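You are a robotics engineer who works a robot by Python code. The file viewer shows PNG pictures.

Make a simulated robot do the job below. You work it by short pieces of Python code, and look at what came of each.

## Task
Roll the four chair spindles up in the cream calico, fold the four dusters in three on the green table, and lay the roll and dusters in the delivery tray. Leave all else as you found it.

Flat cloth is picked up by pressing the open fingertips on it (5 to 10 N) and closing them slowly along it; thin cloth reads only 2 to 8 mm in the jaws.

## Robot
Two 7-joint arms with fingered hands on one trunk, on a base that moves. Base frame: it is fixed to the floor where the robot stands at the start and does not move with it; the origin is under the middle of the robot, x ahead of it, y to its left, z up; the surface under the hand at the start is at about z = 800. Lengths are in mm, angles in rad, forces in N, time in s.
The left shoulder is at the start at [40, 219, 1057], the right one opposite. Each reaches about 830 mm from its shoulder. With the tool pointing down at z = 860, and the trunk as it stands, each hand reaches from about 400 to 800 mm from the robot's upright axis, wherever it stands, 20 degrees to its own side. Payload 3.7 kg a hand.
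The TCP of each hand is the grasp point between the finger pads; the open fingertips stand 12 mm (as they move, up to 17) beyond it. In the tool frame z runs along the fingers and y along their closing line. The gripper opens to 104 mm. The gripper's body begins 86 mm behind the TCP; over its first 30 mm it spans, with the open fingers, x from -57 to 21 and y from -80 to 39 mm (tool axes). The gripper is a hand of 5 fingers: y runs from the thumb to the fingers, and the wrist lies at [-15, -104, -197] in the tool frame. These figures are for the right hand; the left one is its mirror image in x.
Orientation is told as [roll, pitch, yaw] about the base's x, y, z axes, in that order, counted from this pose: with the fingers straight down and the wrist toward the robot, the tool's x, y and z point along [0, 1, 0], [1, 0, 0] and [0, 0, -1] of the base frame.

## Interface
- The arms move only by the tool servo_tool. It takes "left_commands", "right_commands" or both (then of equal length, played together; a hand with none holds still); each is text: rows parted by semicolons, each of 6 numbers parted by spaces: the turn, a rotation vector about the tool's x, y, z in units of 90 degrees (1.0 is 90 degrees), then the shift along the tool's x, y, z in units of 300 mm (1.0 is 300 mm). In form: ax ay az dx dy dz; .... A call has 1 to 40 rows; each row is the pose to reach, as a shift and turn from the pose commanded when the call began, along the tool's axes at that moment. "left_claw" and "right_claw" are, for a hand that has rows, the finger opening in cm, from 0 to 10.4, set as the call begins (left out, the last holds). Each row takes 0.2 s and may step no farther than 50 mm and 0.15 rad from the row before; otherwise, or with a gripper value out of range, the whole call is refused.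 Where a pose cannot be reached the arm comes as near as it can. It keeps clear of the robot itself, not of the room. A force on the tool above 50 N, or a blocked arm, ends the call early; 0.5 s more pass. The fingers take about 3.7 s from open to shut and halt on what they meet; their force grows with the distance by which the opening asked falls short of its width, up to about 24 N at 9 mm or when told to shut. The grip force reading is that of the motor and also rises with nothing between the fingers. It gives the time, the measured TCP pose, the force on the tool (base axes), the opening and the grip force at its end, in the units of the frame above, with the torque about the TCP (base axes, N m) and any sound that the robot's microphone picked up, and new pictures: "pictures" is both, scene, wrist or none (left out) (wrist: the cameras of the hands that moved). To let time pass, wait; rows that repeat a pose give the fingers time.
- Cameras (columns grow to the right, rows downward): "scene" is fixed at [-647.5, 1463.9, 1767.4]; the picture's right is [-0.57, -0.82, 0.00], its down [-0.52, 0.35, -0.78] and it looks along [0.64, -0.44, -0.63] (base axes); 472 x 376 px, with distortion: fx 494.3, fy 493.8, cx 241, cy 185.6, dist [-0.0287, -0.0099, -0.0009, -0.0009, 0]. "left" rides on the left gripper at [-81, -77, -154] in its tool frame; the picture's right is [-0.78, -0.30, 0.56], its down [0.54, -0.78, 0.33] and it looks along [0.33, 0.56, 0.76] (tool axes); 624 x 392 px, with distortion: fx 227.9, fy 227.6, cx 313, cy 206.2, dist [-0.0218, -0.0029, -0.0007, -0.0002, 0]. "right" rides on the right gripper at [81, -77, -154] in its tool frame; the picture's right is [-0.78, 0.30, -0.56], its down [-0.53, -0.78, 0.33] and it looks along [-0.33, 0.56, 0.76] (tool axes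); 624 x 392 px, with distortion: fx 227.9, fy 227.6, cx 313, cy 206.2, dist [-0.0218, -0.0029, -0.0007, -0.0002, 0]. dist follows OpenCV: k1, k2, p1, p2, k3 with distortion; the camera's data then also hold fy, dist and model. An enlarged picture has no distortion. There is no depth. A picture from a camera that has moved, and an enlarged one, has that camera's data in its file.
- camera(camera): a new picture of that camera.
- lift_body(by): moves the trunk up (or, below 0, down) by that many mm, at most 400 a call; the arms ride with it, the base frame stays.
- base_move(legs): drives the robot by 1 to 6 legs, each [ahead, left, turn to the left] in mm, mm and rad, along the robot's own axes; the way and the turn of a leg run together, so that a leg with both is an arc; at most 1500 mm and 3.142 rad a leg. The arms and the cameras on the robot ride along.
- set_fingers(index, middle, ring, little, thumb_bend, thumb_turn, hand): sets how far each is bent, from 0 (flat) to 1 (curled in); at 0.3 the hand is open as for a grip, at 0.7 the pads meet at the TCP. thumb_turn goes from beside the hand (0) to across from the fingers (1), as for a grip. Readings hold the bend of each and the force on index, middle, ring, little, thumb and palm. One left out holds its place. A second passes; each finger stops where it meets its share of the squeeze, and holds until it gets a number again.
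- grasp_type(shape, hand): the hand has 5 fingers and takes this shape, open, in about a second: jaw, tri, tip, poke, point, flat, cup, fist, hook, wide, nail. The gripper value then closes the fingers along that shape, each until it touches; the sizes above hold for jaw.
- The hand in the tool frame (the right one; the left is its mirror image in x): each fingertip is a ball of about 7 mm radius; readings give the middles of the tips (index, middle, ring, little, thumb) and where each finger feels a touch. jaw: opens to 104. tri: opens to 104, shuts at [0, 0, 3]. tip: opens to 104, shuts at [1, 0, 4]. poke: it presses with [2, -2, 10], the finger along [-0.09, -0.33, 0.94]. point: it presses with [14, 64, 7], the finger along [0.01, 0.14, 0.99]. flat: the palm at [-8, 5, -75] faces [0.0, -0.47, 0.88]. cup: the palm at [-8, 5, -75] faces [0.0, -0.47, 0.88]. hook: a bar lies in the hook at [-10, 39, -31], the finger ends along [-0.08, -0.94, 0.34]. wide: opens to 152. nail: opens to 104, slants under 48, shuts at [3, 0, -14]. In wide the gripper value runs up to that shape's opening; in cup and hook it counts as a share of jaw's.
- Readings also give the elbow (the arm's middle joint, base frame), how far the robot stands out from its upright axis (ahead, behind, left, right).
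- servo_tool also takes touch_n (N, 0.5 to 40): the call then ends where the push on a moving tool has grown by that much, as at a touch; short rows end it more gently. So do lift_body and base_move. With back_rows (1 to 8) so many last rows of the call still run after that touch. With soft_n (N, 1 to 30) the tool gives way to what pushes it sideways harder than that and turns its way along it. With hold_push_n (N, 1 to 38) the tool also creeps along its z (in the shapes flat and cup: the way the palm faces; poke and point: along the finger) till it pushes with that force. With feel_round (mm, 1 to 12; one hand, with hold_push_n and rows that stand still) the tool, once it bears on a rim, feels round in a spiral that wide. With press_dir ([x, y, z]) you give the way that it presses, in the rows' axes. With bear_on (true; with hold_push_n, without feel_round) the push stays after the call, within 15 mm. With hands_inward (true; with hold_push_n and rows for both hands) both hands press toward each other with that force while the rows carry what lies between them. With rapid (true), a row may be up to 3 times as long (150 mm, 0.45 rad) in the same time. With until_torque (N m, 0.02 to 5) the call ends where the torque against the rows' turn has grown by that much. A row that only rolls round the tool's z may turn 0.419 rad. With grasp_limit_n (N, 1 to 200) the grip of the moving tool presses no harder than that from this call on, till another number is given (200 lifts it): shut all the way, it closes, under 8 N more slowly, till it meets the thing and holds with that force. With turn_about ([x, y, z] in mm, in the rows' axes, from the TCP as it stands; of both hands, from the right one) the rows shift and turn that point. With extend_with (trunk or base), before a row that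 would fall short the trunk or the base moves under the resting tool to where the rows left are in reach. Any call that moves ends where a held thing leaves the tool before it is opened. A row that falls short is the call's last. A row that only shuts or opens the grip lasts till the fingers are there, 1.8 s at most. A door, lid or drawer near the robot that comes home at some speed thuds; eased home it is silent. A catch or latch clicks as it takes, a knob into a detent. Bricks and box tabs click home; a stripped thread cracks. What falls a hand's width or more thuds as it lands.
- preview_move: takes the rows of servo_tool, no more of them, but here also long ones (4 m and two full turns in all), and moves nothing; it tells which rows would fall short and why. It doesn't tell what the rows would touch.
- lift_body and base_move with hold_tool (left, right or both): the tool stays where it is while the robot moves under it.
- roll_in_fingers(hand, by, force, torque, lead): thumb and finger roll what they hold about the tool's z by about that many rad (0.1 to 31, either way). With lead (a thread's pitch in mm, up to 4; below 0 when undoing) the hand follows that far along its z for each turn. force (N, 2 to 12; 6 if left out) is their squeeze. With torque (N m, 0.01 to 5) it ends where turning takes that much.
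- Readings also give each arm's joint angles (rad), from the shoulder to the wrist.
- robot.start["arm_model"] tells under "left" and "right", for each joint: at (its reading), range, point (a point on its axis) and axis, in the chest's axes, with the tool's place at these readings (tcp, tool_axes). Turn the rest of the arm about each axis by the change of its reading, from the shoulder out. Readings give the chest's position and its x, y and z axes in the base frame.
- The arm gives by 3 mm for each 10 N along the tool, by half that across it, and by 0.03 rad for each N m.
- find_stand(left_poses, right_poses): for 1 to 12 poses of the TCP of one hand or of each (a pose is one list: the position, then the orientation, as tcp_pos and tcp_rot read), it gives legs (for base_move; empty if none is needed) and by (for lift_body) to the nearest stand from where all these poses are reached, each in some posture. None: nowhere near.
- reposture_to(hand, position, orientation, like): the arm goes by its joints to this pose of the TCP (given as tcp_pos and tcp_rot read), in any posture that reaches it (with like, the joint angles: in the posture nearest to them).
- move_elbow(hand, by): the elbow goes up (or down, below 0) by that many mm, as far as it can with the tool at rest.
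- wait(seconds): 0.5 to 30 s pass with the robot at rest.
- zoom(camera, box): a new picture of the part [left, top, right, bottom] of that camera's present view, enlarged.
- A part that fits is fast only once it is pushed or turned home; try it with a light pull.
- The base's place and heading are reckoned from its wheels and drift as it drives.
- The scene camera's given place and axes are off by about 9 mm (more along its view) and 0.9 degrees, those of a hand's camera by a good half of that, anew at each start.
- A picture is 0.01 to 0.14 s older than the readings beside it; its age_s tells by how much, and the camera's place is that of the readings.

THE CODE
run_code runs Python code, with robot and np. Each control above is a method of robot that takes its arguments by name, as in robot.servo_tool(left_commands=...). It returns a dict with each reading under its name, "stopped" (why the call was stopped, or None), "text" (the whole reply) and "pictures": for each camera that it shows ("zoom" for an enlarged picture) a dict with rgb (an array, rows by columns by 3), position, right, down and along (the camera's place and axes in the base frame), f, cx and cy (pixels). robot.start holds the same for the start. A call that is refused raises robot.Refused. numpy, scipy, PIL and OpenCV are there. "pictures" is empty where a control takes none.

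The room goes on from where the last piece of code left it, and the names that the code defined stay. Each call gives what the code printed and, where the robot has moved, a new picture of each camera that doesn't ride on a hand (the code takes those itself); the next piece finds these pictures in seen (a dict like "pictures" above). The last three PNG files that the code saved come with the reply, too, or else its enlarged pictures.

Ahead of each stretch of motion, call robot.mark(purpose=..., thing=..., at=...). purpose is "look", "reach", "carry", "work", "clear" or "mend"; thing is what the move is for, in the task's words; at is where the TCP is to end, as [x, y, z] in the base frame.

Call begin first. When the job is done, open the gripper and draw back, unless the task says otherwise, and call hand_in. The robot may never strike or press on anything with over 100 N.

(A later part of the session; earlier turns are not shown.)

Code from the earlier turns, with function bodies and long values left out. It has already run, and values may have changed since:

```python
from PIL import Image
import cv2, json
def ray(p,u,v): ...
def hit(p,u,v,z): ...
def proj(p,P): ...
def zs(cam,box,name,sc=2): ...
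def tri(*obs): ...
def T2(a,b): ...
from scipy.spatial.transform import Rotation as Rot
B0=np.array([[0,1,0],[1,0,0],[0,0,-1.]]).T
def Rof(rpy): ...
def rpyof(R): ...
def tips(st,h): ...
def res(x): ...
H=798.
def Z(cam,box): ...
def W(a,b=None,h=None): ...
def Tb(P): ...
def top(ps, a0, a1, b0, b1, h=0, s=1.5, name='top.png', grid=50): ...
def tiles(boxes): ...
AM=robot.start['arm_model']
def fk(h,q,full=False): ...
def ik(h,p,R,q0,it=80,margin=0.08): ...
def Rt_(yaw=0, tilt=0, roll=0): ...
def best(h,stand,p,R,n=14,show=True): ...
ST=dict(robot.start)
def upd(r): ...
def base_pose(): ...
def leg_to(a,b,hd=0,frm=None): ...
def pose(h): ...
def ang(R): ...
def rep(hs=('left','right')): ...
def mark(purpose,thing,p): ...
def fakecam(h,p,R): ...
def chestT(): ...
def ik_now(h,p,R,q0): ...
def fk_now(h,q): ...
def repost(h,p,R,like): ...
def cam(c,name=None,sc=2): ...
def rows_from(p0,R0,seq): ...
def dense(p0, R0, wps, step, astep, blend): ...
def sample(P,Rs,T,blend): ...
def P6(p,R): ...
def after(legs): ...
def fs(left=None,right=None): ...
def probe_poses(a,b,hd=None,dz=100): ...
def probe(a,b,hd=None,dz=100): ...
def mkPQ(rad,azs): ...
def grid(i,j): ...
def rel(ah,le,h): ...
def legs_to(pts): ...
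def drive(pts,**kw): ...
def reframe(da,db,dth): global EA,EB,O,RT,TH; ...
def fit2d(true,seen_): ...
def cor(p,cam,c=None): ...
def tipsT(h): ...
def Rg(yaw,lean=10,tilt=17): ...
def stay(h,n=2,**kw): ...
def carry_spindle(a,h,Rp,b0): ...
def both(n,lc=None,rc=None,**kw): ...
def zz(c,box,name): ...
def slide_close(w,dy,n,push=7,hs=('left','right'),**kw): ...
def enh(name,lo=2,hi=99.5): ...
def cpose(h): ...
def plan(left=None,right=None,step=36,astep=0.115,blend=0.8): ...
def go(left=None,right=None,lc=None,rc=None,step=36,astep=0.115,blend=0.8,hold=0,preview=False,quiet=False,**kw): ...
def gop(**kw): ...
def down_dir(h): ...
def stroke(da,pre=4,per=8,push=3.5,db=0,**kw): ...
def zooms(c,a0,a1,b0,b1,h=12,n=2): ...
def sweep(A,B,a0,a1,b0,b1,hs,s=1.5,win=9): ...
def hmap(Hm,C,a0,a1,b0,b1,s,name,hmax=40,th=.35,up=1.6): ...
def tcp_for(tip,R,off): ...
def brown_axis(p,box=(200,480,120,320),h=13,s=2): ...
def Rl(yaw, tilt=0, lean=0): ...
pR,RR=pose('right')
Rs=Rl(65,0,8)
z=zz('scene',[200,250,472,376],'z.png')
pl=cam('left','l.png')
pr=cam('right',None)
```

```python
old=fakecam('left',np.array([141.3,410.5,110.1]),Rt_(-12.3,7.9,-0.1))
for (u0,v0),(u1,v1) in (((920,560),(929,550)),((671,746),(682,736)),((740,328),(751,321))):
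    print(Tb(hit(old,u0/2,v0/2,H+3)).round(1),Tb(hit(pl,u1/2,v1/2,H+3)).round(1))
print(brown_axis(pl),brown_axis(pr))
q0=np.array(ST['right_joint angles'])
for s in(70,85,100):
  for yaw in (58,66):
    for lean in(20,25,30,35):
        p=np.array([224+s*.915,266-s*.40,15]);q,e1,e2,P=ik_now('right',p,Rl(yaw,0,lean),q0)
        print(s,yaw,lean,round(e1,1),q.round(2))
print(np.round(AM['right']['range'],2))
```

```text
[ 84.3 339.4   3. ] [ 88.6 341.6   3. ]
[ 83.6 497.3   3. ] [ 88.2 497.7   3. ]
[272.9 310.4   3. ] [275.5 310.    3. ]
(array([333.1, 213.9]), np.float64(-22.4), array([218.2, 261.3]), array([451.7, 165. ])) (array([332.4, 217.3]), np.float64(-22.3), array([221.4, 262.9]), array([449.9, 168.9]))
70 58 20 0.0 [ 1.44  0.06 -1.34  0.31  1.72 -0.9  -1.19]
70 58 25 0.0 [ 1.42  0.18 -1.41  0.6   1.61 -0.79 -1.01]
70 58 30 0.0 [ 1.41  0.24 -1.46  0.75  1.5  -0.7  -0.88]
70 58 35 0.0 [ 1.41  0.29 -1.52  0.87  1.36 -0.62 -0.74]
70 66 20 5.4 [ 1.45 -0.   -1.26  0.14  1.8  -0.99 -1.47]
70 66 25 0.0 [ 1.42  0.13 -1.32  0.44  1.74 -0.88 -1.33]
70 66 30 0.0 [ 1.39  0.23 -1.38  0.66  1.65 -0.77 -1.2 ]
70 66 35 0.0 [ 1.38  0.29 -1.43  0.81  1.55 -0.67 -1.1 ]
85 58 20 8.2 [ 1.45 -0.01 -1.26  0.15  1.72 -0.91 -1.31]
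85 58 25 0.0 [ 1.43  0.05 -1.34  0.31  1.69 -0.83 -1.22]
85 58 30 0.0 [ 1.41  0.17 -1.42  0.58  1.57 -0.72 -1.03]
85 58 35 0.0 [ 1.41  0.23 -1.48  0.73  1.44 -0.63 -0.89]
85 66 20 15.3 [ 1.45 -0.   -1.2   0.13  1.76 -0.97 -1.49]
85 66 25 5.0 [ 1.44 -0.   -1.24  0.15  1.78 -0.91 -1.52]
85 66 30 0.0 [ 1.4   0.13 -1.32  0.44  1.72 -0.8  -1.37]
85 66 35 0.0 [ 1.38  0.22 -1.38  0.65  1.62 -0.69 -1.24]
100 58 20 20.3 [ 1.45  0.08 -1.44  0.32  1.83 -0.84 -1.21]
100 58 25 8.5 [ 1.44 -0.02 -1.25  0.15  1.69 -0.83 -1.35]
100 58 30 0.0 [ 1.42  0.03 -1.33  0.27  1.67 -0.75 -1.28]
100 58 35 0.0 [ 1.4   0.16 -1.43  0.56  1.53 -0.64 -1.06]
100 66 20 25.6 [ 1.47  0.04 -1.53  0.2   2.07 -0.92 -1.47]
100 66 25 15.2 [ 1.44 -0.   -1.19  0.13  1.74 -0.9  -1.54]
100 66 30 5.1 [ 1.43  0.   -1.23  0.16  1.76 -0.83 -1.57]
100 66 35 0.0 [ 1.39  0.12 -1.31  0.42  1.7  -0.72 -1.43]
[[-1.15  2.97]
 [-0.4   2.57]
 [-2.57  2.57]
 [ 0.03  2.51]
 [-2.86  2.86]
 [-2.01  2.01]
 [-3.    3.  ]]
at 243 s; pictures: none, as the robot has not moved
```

```python
reframe(3.8,0.7,0)
print(brown_axis(pr))
Rs=Rl(62,0,28)
mark('mend','loose chair spindle',[288,231,44])
r=gop(left=[([125,520,125],Rt_(-12,6)),([105,610,135],Rt_(-10,4))],right=[([215,170,88],Rl(45,0,16)),([272,236,62],Rl(60,0,27)),([280,234,44],Rs,20)],rc=52)
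pr=cam('right','r.png');print(brown_axis(pr,(180,340,180,320)),tipsT('right').round(1))
top([pr],100,480,60,400,13,2.2,'top.png')
```

```text
(array([328.5, 216.6]), np.float64(-22.3), array([217.5, 262.2]), array([446.3, 168.2]))
11 rows; every row is in reach
t 246.0 stopped None base [-424.2  439.6   -8.7] chest 1059.1
  left [104.9 608.  134.7] [-10.1   3.9   0.2] F [ 0.1 -0.2  0.1] w 103.0 gf 0.1 ff [0.0, 0.0, 0.0, 0.0, 0.0, 0.1] q [ 1.67  1.09 -1.47  2.05  1.11 -1.31  0.99]
  right [280.8 233.3  43. ] [ 61.7  -0.  -27.8] F [-0.5 -0.1  0.8] w 51.9 gf 0.1 ff [0.0, 0.0, 0.0, 0.0, 0.1, 0.0] q [ 1.44  0.26 -1.36  0.72  1.57 -0.83 -1.03]
(array([276.4, 234.4]), np.float64(-21.8), array([212. , 260.1]), array([341.2, 208.4])) [[293.  264.5  36.7]
 [306.7 256.9  44.1]
 [318.7 251.3  56.2]
 [326.7 249.5  73.4]
 [266.1 202.4  41. ]]
at 246 s; pictures: scene, r.png, top.png
```

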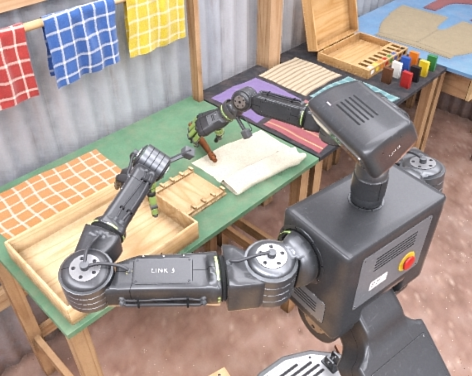

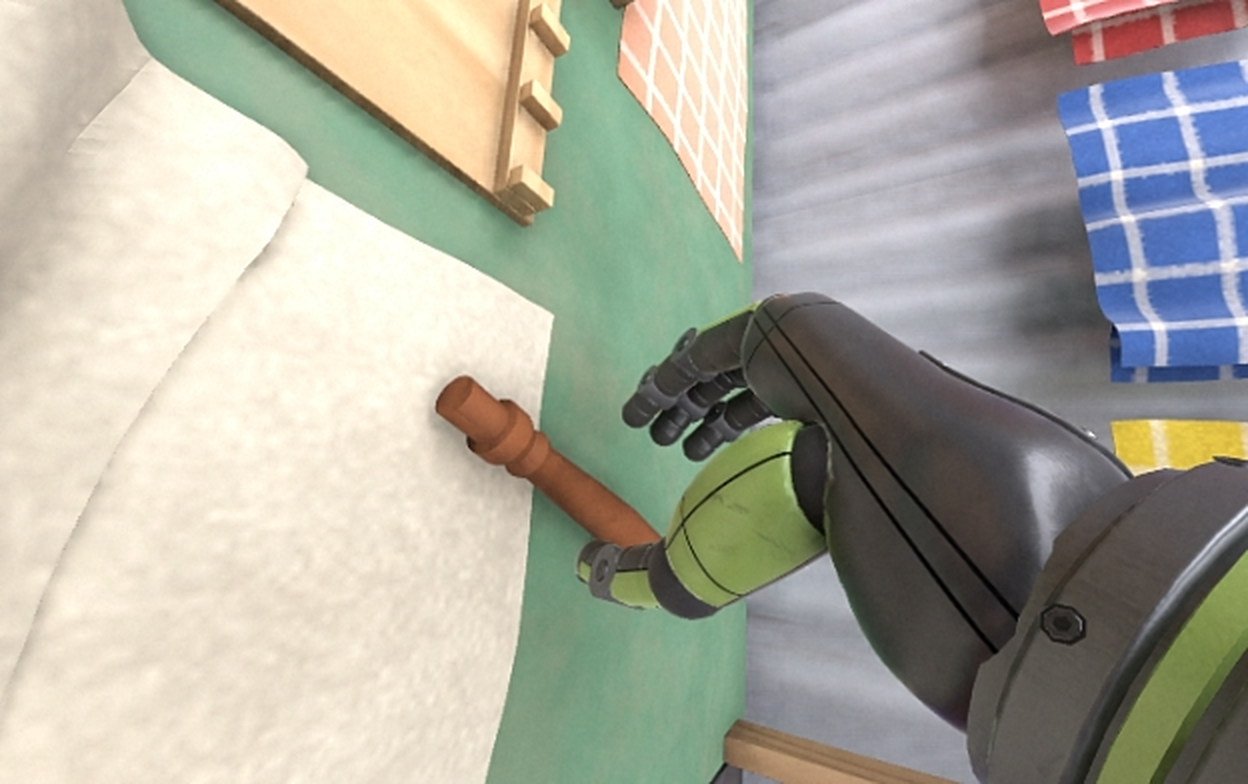

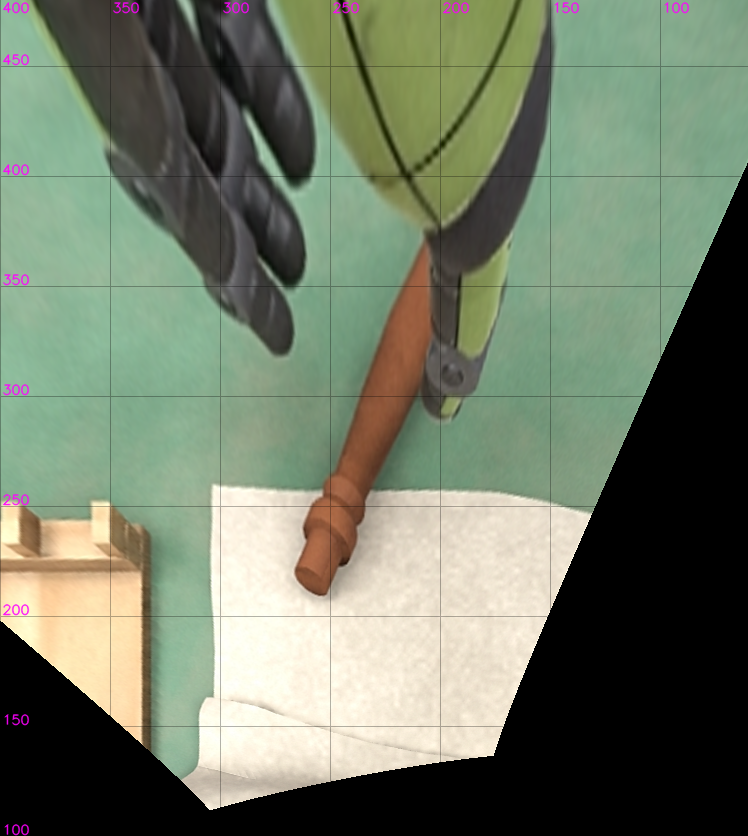

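```python
Rs=Rl(64,0,28)
mark('mend','loose chair spindle',[288.5,227,16.5])
r=gop(right=[([288.5,227,16.5],Rs,12)])
if r and not r['stopped']:
    stay('right',1,c=8,grasp_limit_n=14);rep(['right']);print(tipsT('right').round(1))
    if ST['right_gripper_width']>12:
        r=gop(right=[([284,228,30],Rs,10),([270,230,52],Rl(60,0,28),16)])
pr=cam('right','r.png');z=zz('scene',[150,90,330,215],'z.png')
```

```text
5 rows; every row is in reach
t 247.5 stopped None base [-424.2  439.6   -8.7] chest 1059.1
  right [288.1 226.5  16.7] [ 64.1  -0.1 -27.9] F [-0.5 -0.   0.9] w 51.9 gf 0.1 ff [0.0, 0.0, 0.0, 0.0, 0.1, 0.0] q [ 1.39  0.19 -1.3   0.56  1.64 -0.83 -1.24]
t 249.0 stopped None base [-424.2  439.6   -8.7] chest 1059.1
  right [288.  226.4  16.8] [ 64.   -0.1 -27.9] F [-0.4  0.1  1.2] w 16.7 gf 14.0 ff [8.7, 4.4, 0.6, 0.0, 13.2, 0.1] q [ 1.39  0.19 -1.3   0.56  1.64 -0.83 -1.24]
[[291.8 240.5  10.4]
 [305.  235.3  18.5]
 [314.8 223.3  29.3]
 [320.5 222.   46.6]
 [281.1 209.9  14.3]]
5 rows; every row is in reach
t 250.3 stopped None base [-424.2  439.6   -8.7] chest 1059.8
  right [270.1 229.8  51.6] [ 60.4  -0.1 -28.3] F [-0.2 -0.1  0.1] w 16.3 gf 14.5 ff [9.4, 3.0, 0.1, 0.0, 12.5, 0.1] q [ 1.46  0.32 -1.43  0.86  1.54 -0.8  -0.9 ]
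at 250 s; pictures: scene, r.png, z.png
```

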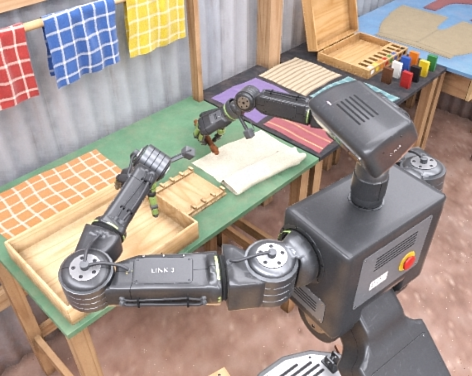

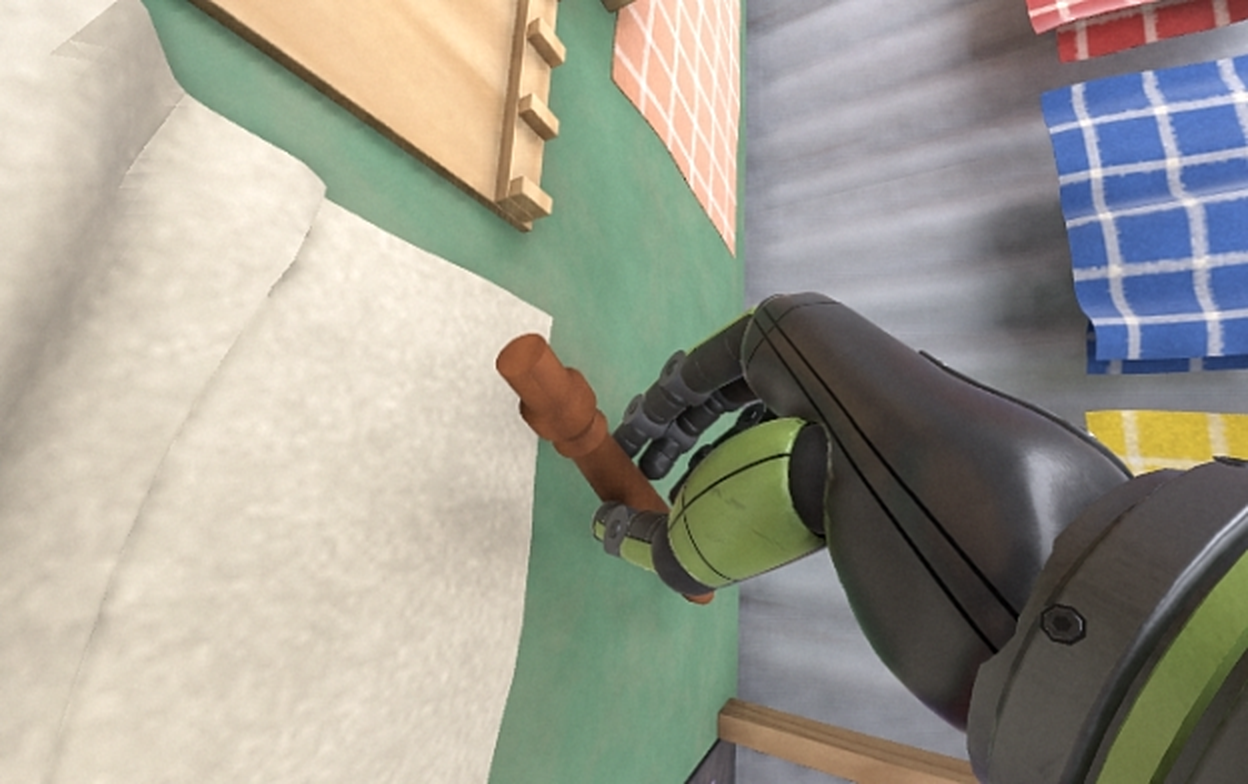

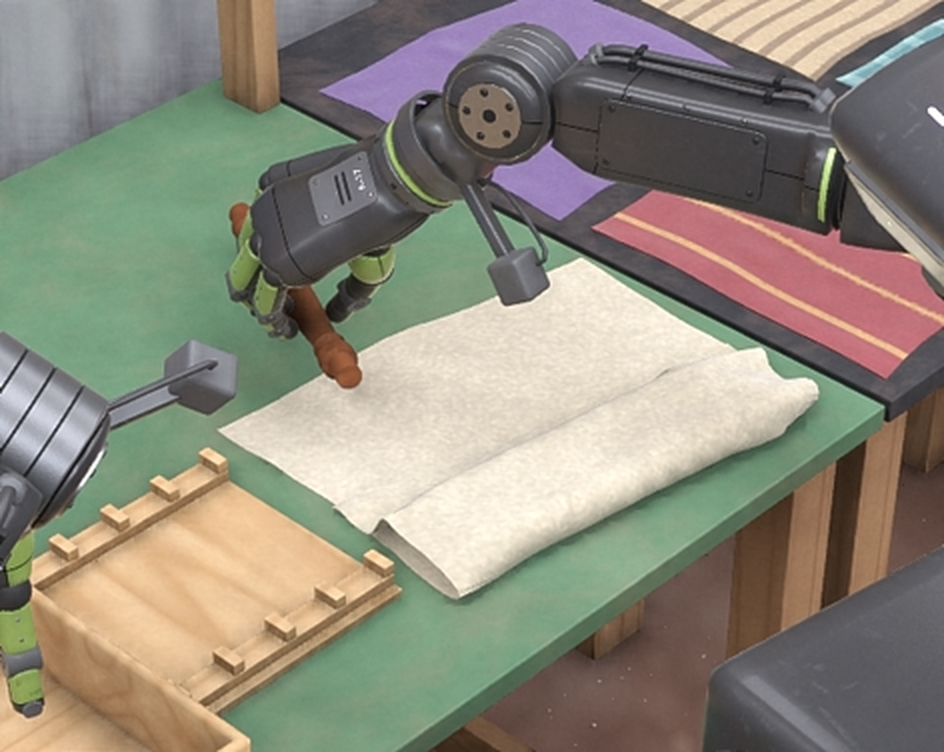

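```python
N,e=tri((pr,521/2,356/2),(z,348/2,378/2));print(Tb(N).round(1),e)
Fa,e=tri((pr,700/2,592/2),(z,240/2,212/2));print(Tb(Fa).round(1),e,np.linalg.norm(N-Fa))
pl=cam('left','l.png');z1=zz('right',[230,150,390,320],'z1.png')
print(tipsT('right').round(1))
top([z],0,330,-10,360,2,2.2,'top.png');enh('top.png')
```

```text
[206.3 265.8  53. ] [2.7, 2.7]
[428.8 156.5  23.8] [3.6, 3.6] 249.5984767059181
[[274.8 243.5  45.2]
 [287.6 237.5  53.3]
 [294.  223.5  64.9]
 [302.  223.4  81.6]
 [262.2 213.7  49.1]]
at 250 s; pictures: l.png, z1.png, top.png
```

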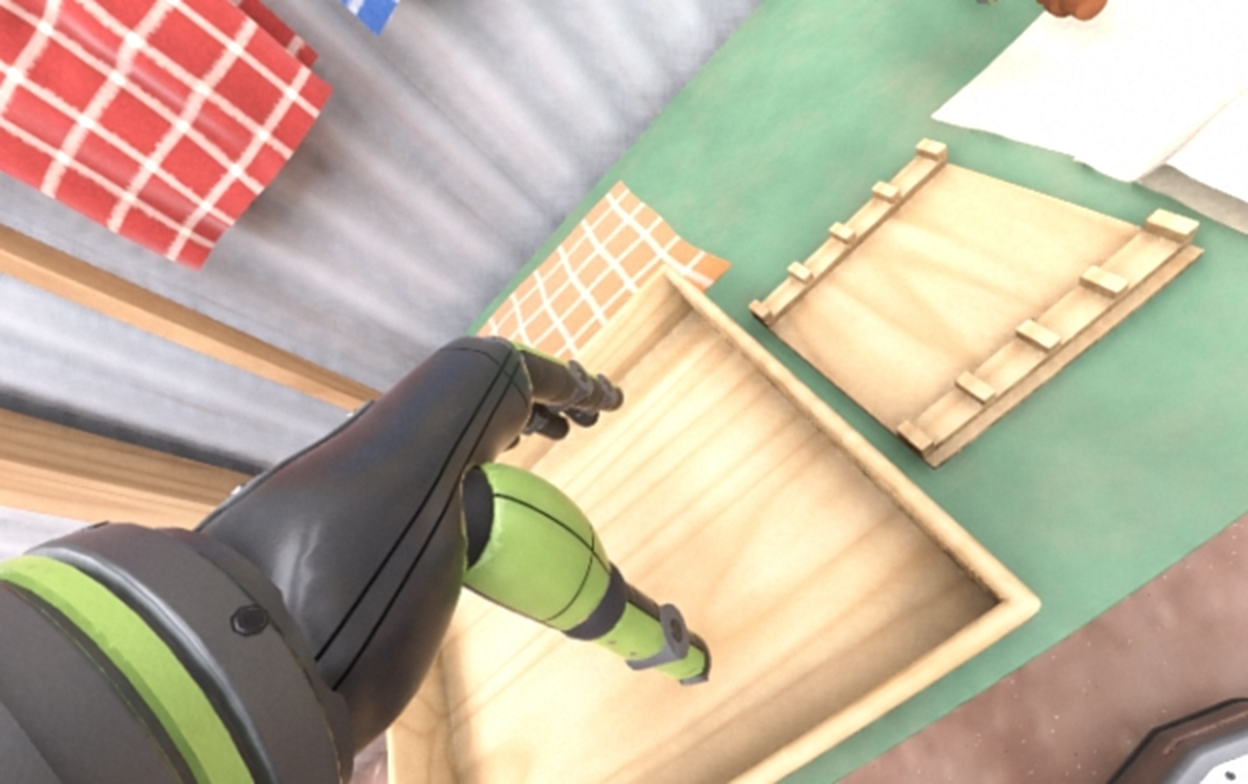

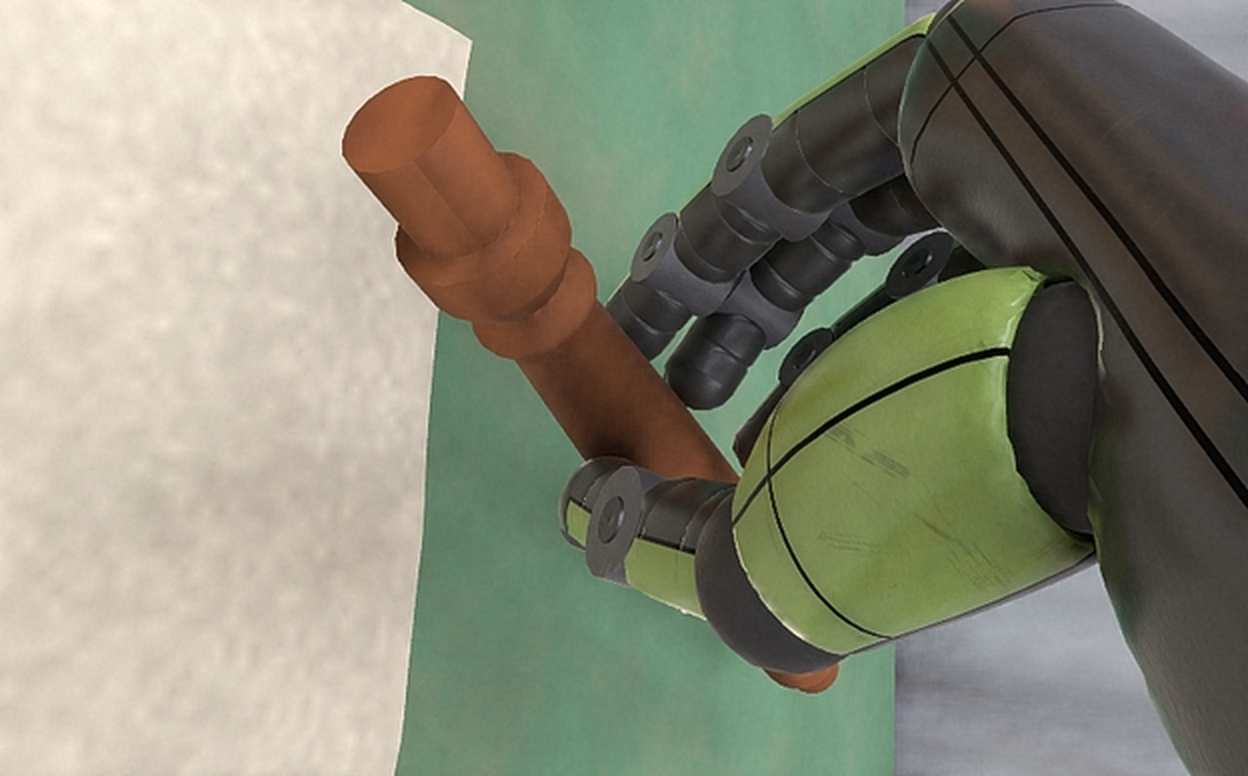

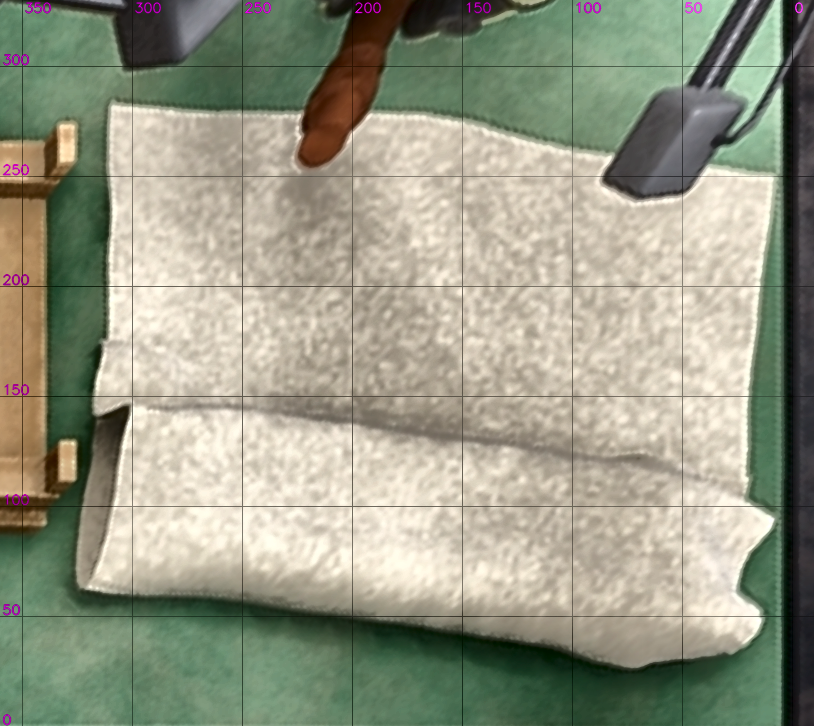

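```python
Rq=Rl(-9,0,35)
mark('mend','loose chair spindle',[151,216,34])
r=gop(right=[([245,228,60],Rl(48,0,34)),([175,219,54],Rl(4,0,35)),([151,216,36],Rq,14)],astep=0.10)
pr=cam('right','r.png');z=zz('scene',[170,110,320,220],'z.png');print(tipsT('right').round(1))
```

```text
15 rows; every row is in reach
t 253.4 stopped None base [-424.2  439.6   -8.7] chest 1058.6
  right [151.2 217.1  36.7] [ -9.    0.3 -34.7] F [ 0.9  1.3 -0.6] w 15.6 gf 13.9 ff [9.3, 3.0, 0.1, 0.1, 12.4, 0.0] q [ 1.51  0.27 -1.65  1.36  0.69 -1.63  0.92]
[[165.7 216.8  30.2]
 [164.7 203.8  39.8]
 [154.  194.2  52.6]
 [156.9 188.6  70. ]
 [133.1 218.4  33.4]]
at 253 s; pictures: scene, r.png, z.png
```

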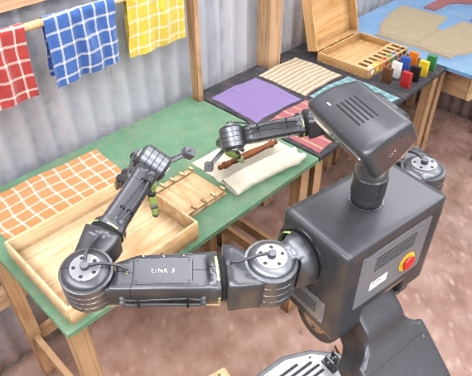

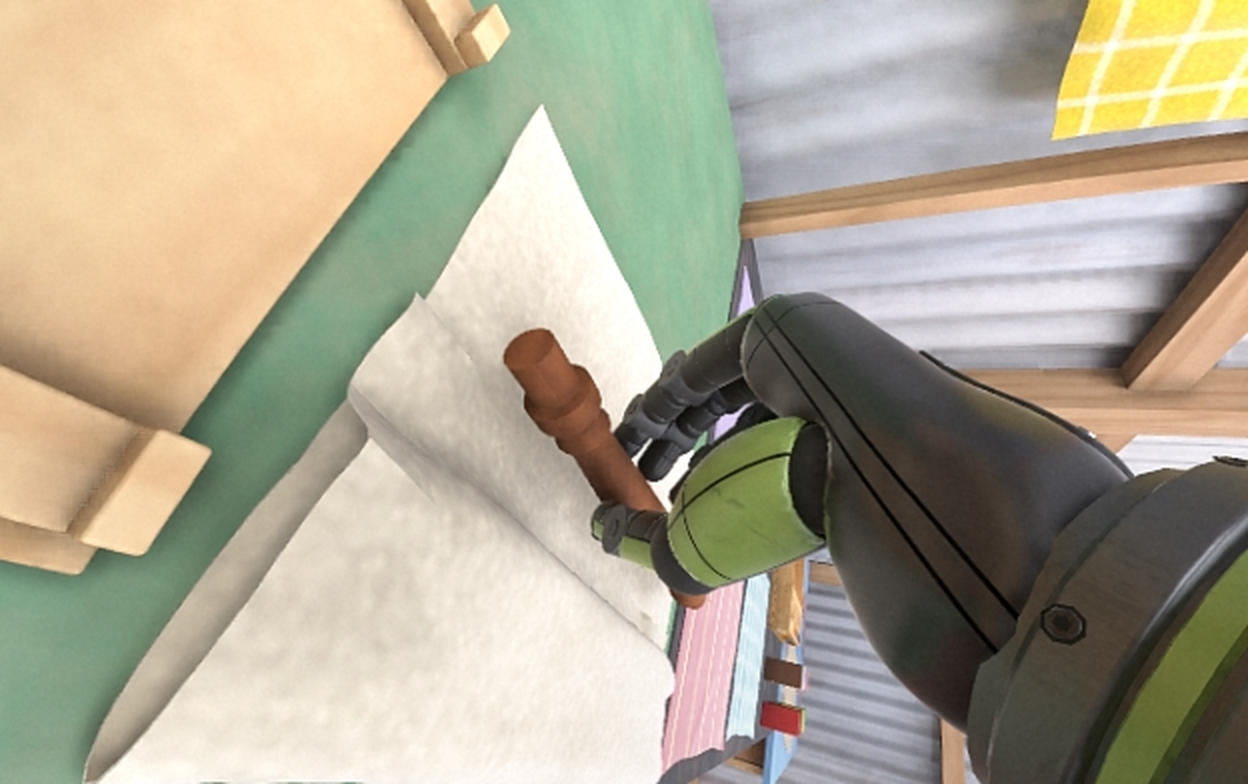

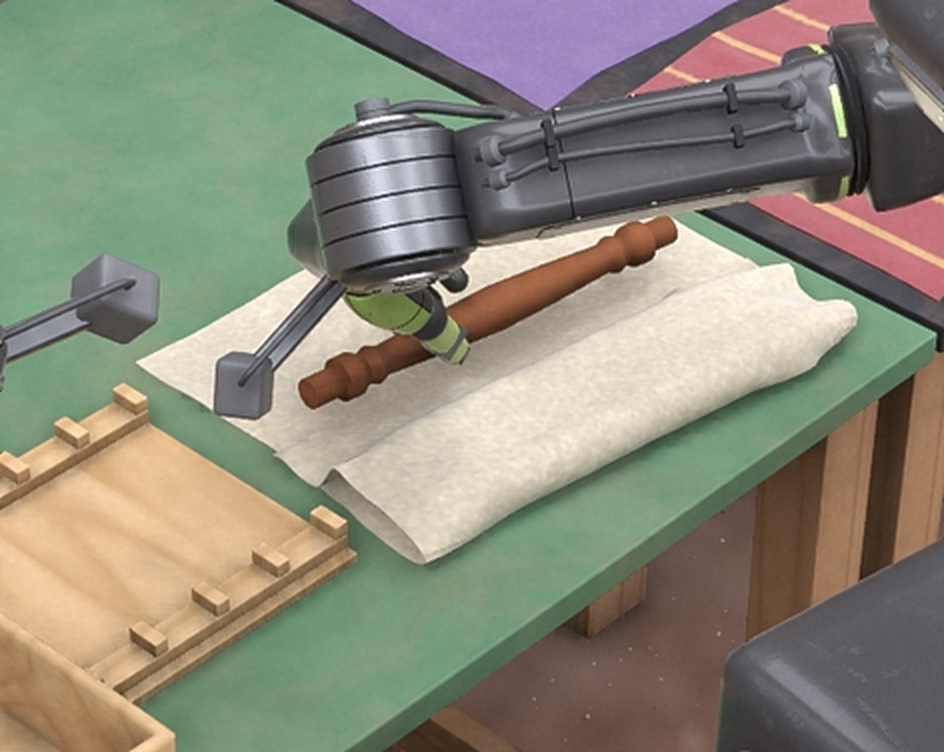

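```python
mark('mend','loose chair spindle',[149,216,19.5])
r=gop(right=[([149,216,19.5],Rq,8)])
stay('right',2,c=31);rep(['right'])
mark('reach','far edge of the calico',[222,72,45])
r=gop(right=[([149,222,40],Rq,14),([160,205,62],Rl(-7,0,28))])
r=gop(right=[([205,100,66],Rl(4,0,6)),([222,70,48],Rt_(6,1))],left=[([150,440,110],Rt_(-12,3)),([215,300,70],Rt_(-13,2)),([236,268,48],Rt_(-13,1))],lc=50,rc=50)
pl=cam('left','l.png');pr=cam('right','r.png')
top([pl],0,330,-10,360,1,1.7,'t1.png');top([pr],0,330,-10,360,1,1.7,'t2.png')
Image.fromarray(np.hstack([np.array(Image.open('t1.png')),np.array(Image.open('t2.png'))])).save('top.png');pl=cam('left','l.png');pr=cam('right','r.png')
for h in('left','right'):print(tipsT(h).round(1).tolist())
```

```text
4 rows; every row is in reach
t 254.5 stopped None base [-424.2  439.6   -8.7] chest 1058.6
  right [148.4 215.6  19.5] [ -9.4  -0.1 -35.2] F [ 0.6  1.3 -0.4] w 15.6 gf 13.7 ff [9.5, 3.2, 0.0, 0.0, 12.4, 0.0] q [ 1.48  0.26 -1.66  1.35  0.67 -1.62  0.93]
t 255.8 stopped None base [-424.2  439.6   -8.7] chest 1058.6
  right [148.3 215.7  19.7] [ -9.4  -0.1 -35.2] F [0.6 1.3 0.1] w 30.8 gf 0.1 ff [0.0, 0.1, 0.0, 0.0, 0.1, 0.1] q [ 1.48  0.26 -1.66  1.35  0.67 -1.62  0.93]
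5 rows; every row is in reach
t 257.4 stopped None base [-424.2  439.6   -8.7] chest 1056.6
  right [160.7 205.2  59.5] [ -6.7  -0.  -27.8] F [-0.3  1.  -1.3] w 30.8 gf 0.0 ff [0.0, 0.0, 0.0, 0.0, 0.0, 0.1] q [ 1.55  0.36 -1.6   1.4   0.77 -1.53  0.87]
13 rows; every row is in reach
t 260.4 stopped None base [-424.3  439.5   -8.7] chest 1059.3
  left [237.3 268.2  52.1] [-12.9   1.3  -0.2] F [ 0.   0.  -0.2] w 49.6 gf 0.0 ff [0.0, 0.0, 0.1, 0.0, 0.0, 0.0] q [ 1.53 -0.19 -1.54  0.56  1.06 -1.06  0.81]
  right [221.6  70.7  50.3] [ 6.1  0.6 -0.2] F [-0.   0.4 -0.1] w 47.9 gf 0.1 ff [0.0, 0.0, 0.0, 0.0, 0.0, 0.1] q [ 1.42  0.58 -1.29  0.92  1.31 -1.    0.06]
[[267.0, 256.0, 48.6], [271.9, 271.5, 48.4], [275.6, 286.5, 52.3], [280.1, 302.6, 64.5], [205.3, 276.4, 48.0]]
[[253.4, 80.0, 46.1], [254.6, 63.2, 46.6], [256.0, 47.5, 50.8], [259.6, 32.3, 62.1], [190.0, 68.1, 46.3]]
at 260 s; pictures: scene, top.png, l.png, r.png
```

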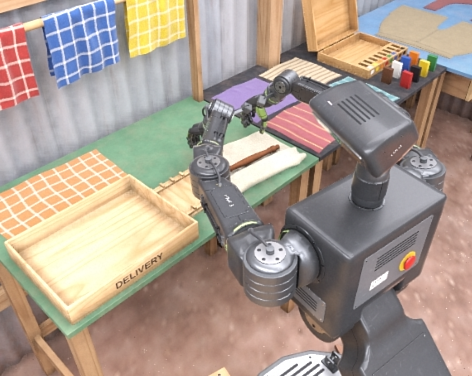

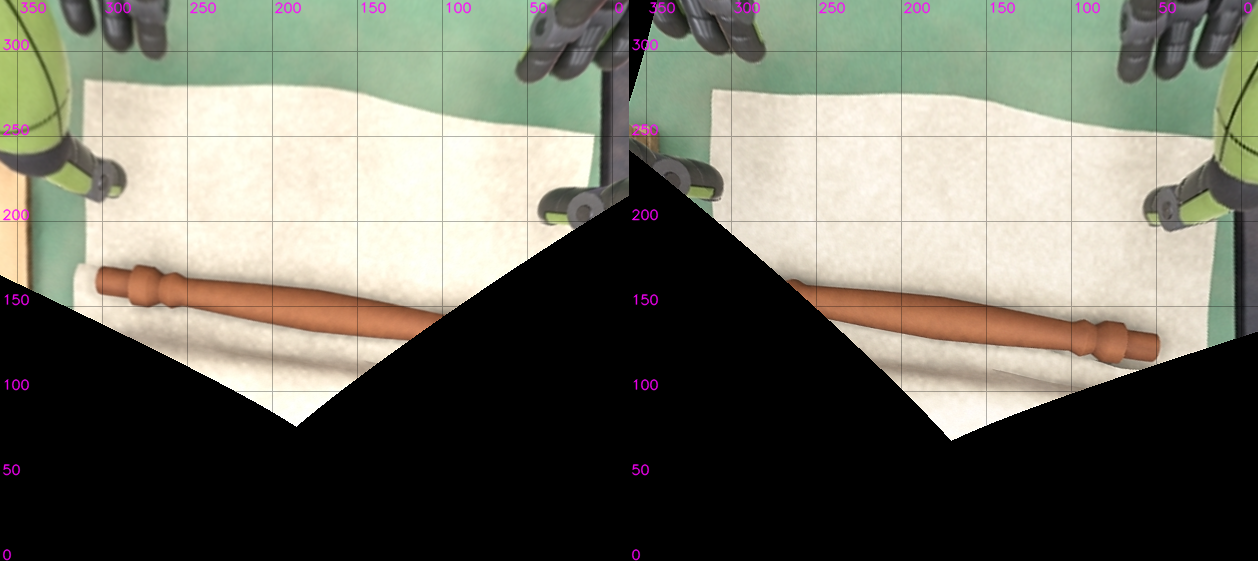

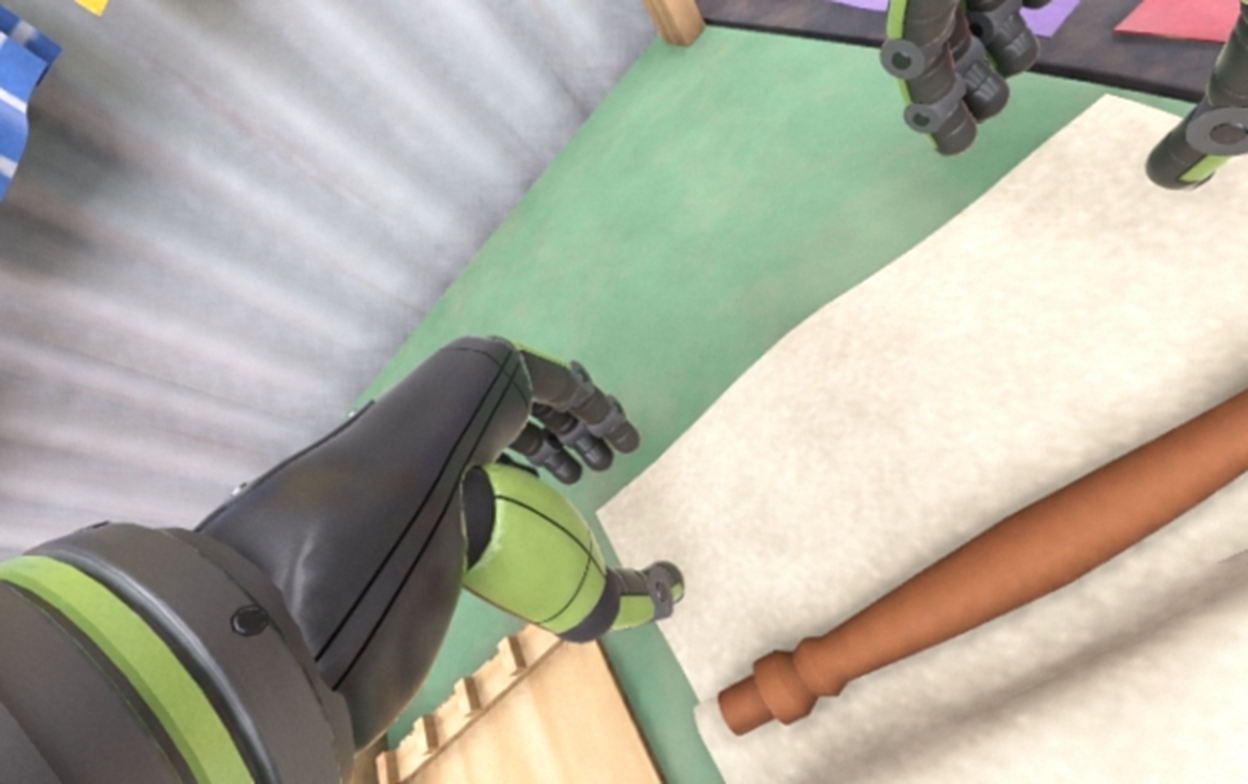

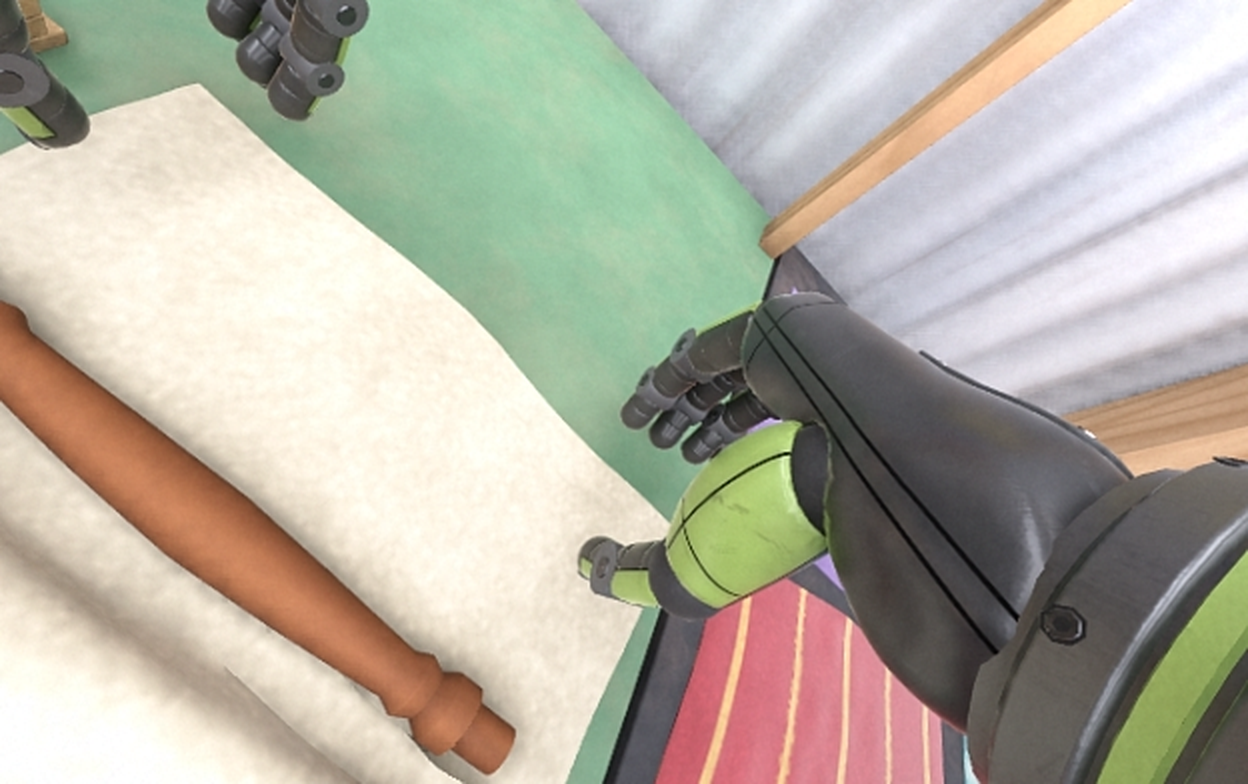

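```python
RLp=Rt_(-11,0);RRp=Rt_(5,0)
mark('reach','far edge of the calico',[238,266,11])
r=gop(left=[([238,266,24],RLp,22),([238,266,11],RLp,10)],right=[([217,72,24],RRp,22),([217,72,11],RRp,10)])
r=both(4,hold_push_n=7)
for h in('left','right'):print(tipsT(h).round(1).tolist())
if min(ST['left_force'][2],ST['right_force'][2])>4:
    mark('work','far edge of the calico',[221,269,11])
    slide_close(18,-12,6,grasp_limit_n=7);slide_close(0,-5,6,push=5,grasp_limit_n=7)
    for h in('left','right'):print(tipsT(h).round(1).tolist())
pl=cam('left','l.png');pr=cam('right','r.png')
```

```text
5 rows; every row is in reach
t 262.3 stopped None base [-424.2  439.6   -8.7] chest 1059.2
  left [238.2 265.1  15.7] [-11.    0.7   0.2] F [-0.7 -0.3  8. ] w 49.6 gf 0.0 ff [0.0, 0.1, 0.1, 0.1, 0.0, 0.0] q [ 1.47 -0.28 -1.54  0.39  1.04 -1.    0.78]
  right [216.7  70.9  11. ] [4.6 0.4 0.1] F [ 0.2 -0.1  1.2] w 48.3 gf 0.1 ff [0.0, 0.0, 0.1, 0.0, 0.0, 0.0] q [ 1.35  0.59 -1.29  0.93  1.27 -0.94  0.1 ]
t 263.7 stopped None base [-424.2  439.6   -8.7] chest 1059.2
  left [237.9 264.7  16.6] [-11.    0.8   0.2] F [-0.7 -0.1  7.5] w 49.4 gf 0.0 ff [0.0, 0.0, 0.0, 0.0, 0.0, 0.0] q [ 1.47 -0.28 -1.54  0.39  1.03 -1.    0.78]
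  right [217.2  71.3  11.3] [4.7 0.2 0.1] F [0.3 0.3 7.9] w 49.6 gf 0.0 ff [0.1, 0.0, 0.0, 0.1, 0.3, 0.0] q [ 1.35  0.58 -1.29  0.92  1.28 -0.94  0.09]
[[268.0, 253.5, 12.8], [272.4, 269.2, 12.7], [275.7, 284.2, 16.7], [279.8, 300.4, 29.1], [205.7, 272.0, 12.8]]
[[249.1, 79.8, 6.9], [249.9, 62.9, 7.3], [250.9, 47.3, 11.4], [254.3, 31.9, 22.7], [184.0, 68.7, 7.8]]
t 265.4 stopped None base [-424.3  439.6   -8.7] chest 1059.2
  left [226.4 267.1  14.5] [-11.1   0.4   0. ] F [ 0.8 -0.2  6. ] w 14.4 gf 1.1 ff [0.0, 0.1, 0.0, 0.0, 0.1, 0.0] q [ 1.47 -0.2  -1.56  0.58  1.   -1.05  0.88]
  right [205.1  69.4  10. ] [4.7 0.4 0.1] F [-0.4  0.1  5.9] w 13.9 gf 1.1 ff [0.0, 0.0, 0.0, 0.0, 0.5, 0.1] q [ 1.34  0.63 -1.29  1.01  1.26 -0.94  0.14]
t 267.0 stopped None base [-424.3  439.6   -8.7] chest 1059.2
  left [221.2 268.5  13.9] [-11.    0.3  -0.1] F [ 0.9 -1.   4.3] w 10.1 gf 7.2 ff [0.0, 0.0, 0.1, 0.1, 0.0, 0.0] q [ 1.47 -0.17 -1.57  0.65  0.99 -1.07  0.92]
  right [201.6  70.1   9.3] [4.7 0.6 0.2] F [1.3 0.6 4.8] w 8.9 gf 6.6 ff [0.0, 0.0, 0.0, 0.1, 0.0, 0.0] q [ 1.33  0.65 -1.29  1.04  1.25 -0.94  0.16]
[[227.0, 261.0, 12.3], [230.9, 277.1, 11.8], [231.2, 294.2, 12.8], [236.8, 309.1, 25.8], [214.4, 268.5, 13.2]]
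[[207.1, 76.7, 7.6], [209.7, 60.2, 5.9], [208.3, 44.3, 8.4], [210.6, 28.1, 21.0], [193.6, 69.0, 7.8]]
at 267 s; pictures: scene, l.png, r.png
```

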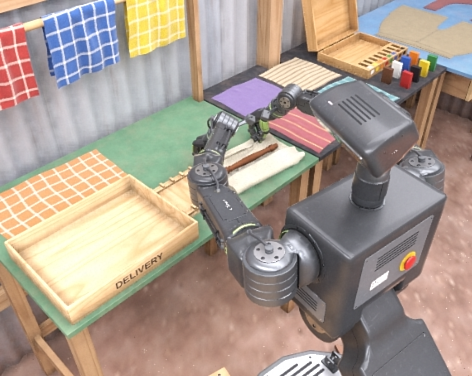

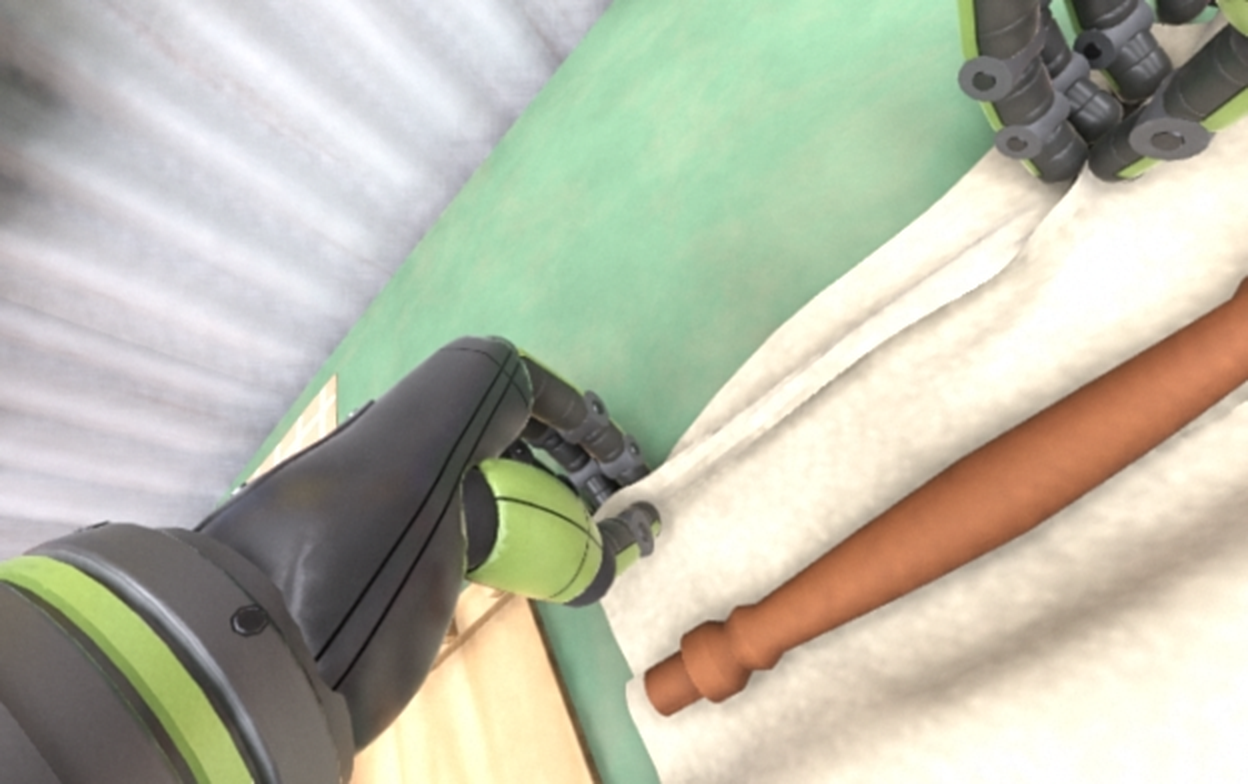

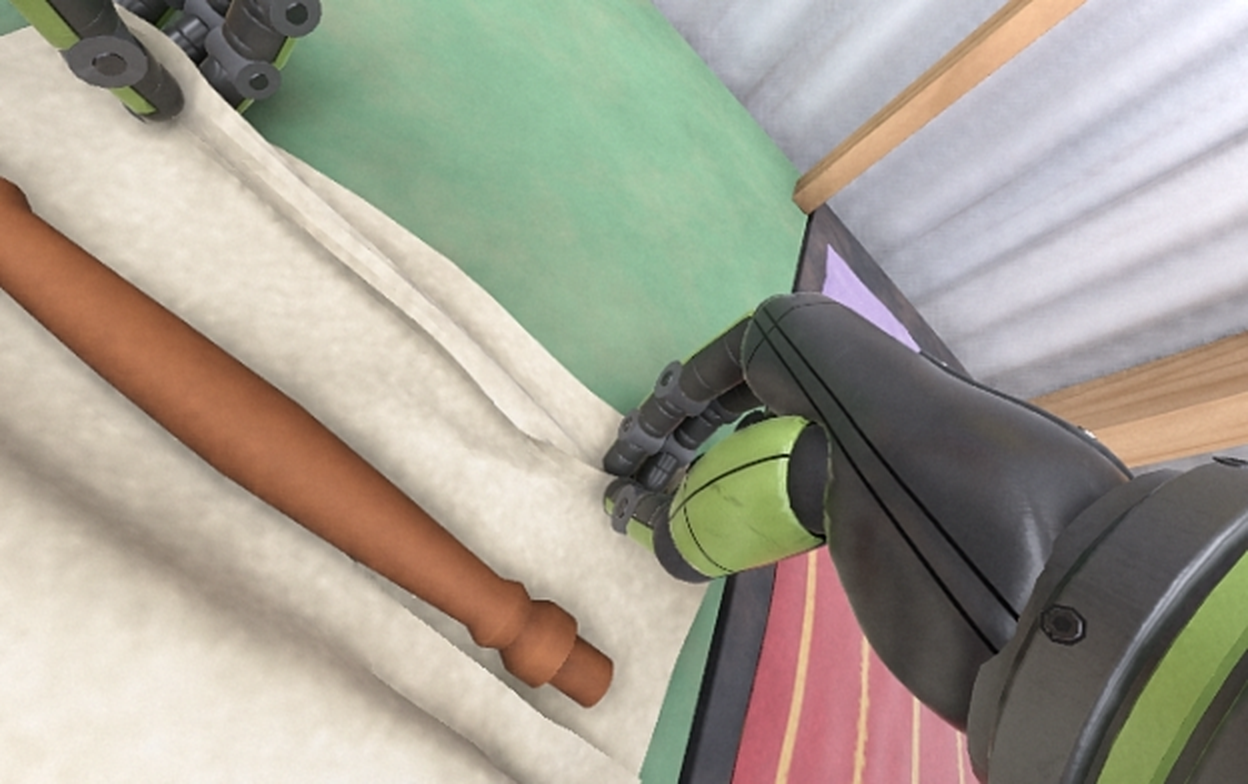

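```python
mark('work','calico',[236,268,24])
r=gop(left=[([224,268,22],Rt_(-11,2),8),([232,268,24],Rt_(-11,5),8)],right=[([205,70,18],Rt_(5,2),8),([220,72,21],Rt_(5,5),8)])
z1=zz('right',[240,170,400,300],'z1.png');z2=zz('left',[470,10,624,130],'z2.png');pr=cam('right','r.png')
```

```text
6 rows; every row is in reach
t 268.8 stopped None base [-424.3  439.6   -8.7] chest 1059.5
  left [214.7 271.   24.1] [-11.1   4.7   0.2] F [-0.  -0.2 -0.1] w 10.1 gf 7.0 ff [0.0, 0.0, 0.0, 0.0, 0.0, 0.0] q [ 1.48 -0.08 -1.6   0.86  0.89 -1.09  1.09]
  right [219.   71.2  17.4] [5.1 4.4 0.1] F [-0.5  0.4 -0.5] w 8.7 gf 7.7 ff [0.0, 0.1, 0.0, 0.1, 0.1, 0.0] q [ 1.33  0.63 -1.27  1.01  1.24 -0.88  0.13]
at 269 s; pictures: scene, z1.png, z2.png, r.png
```

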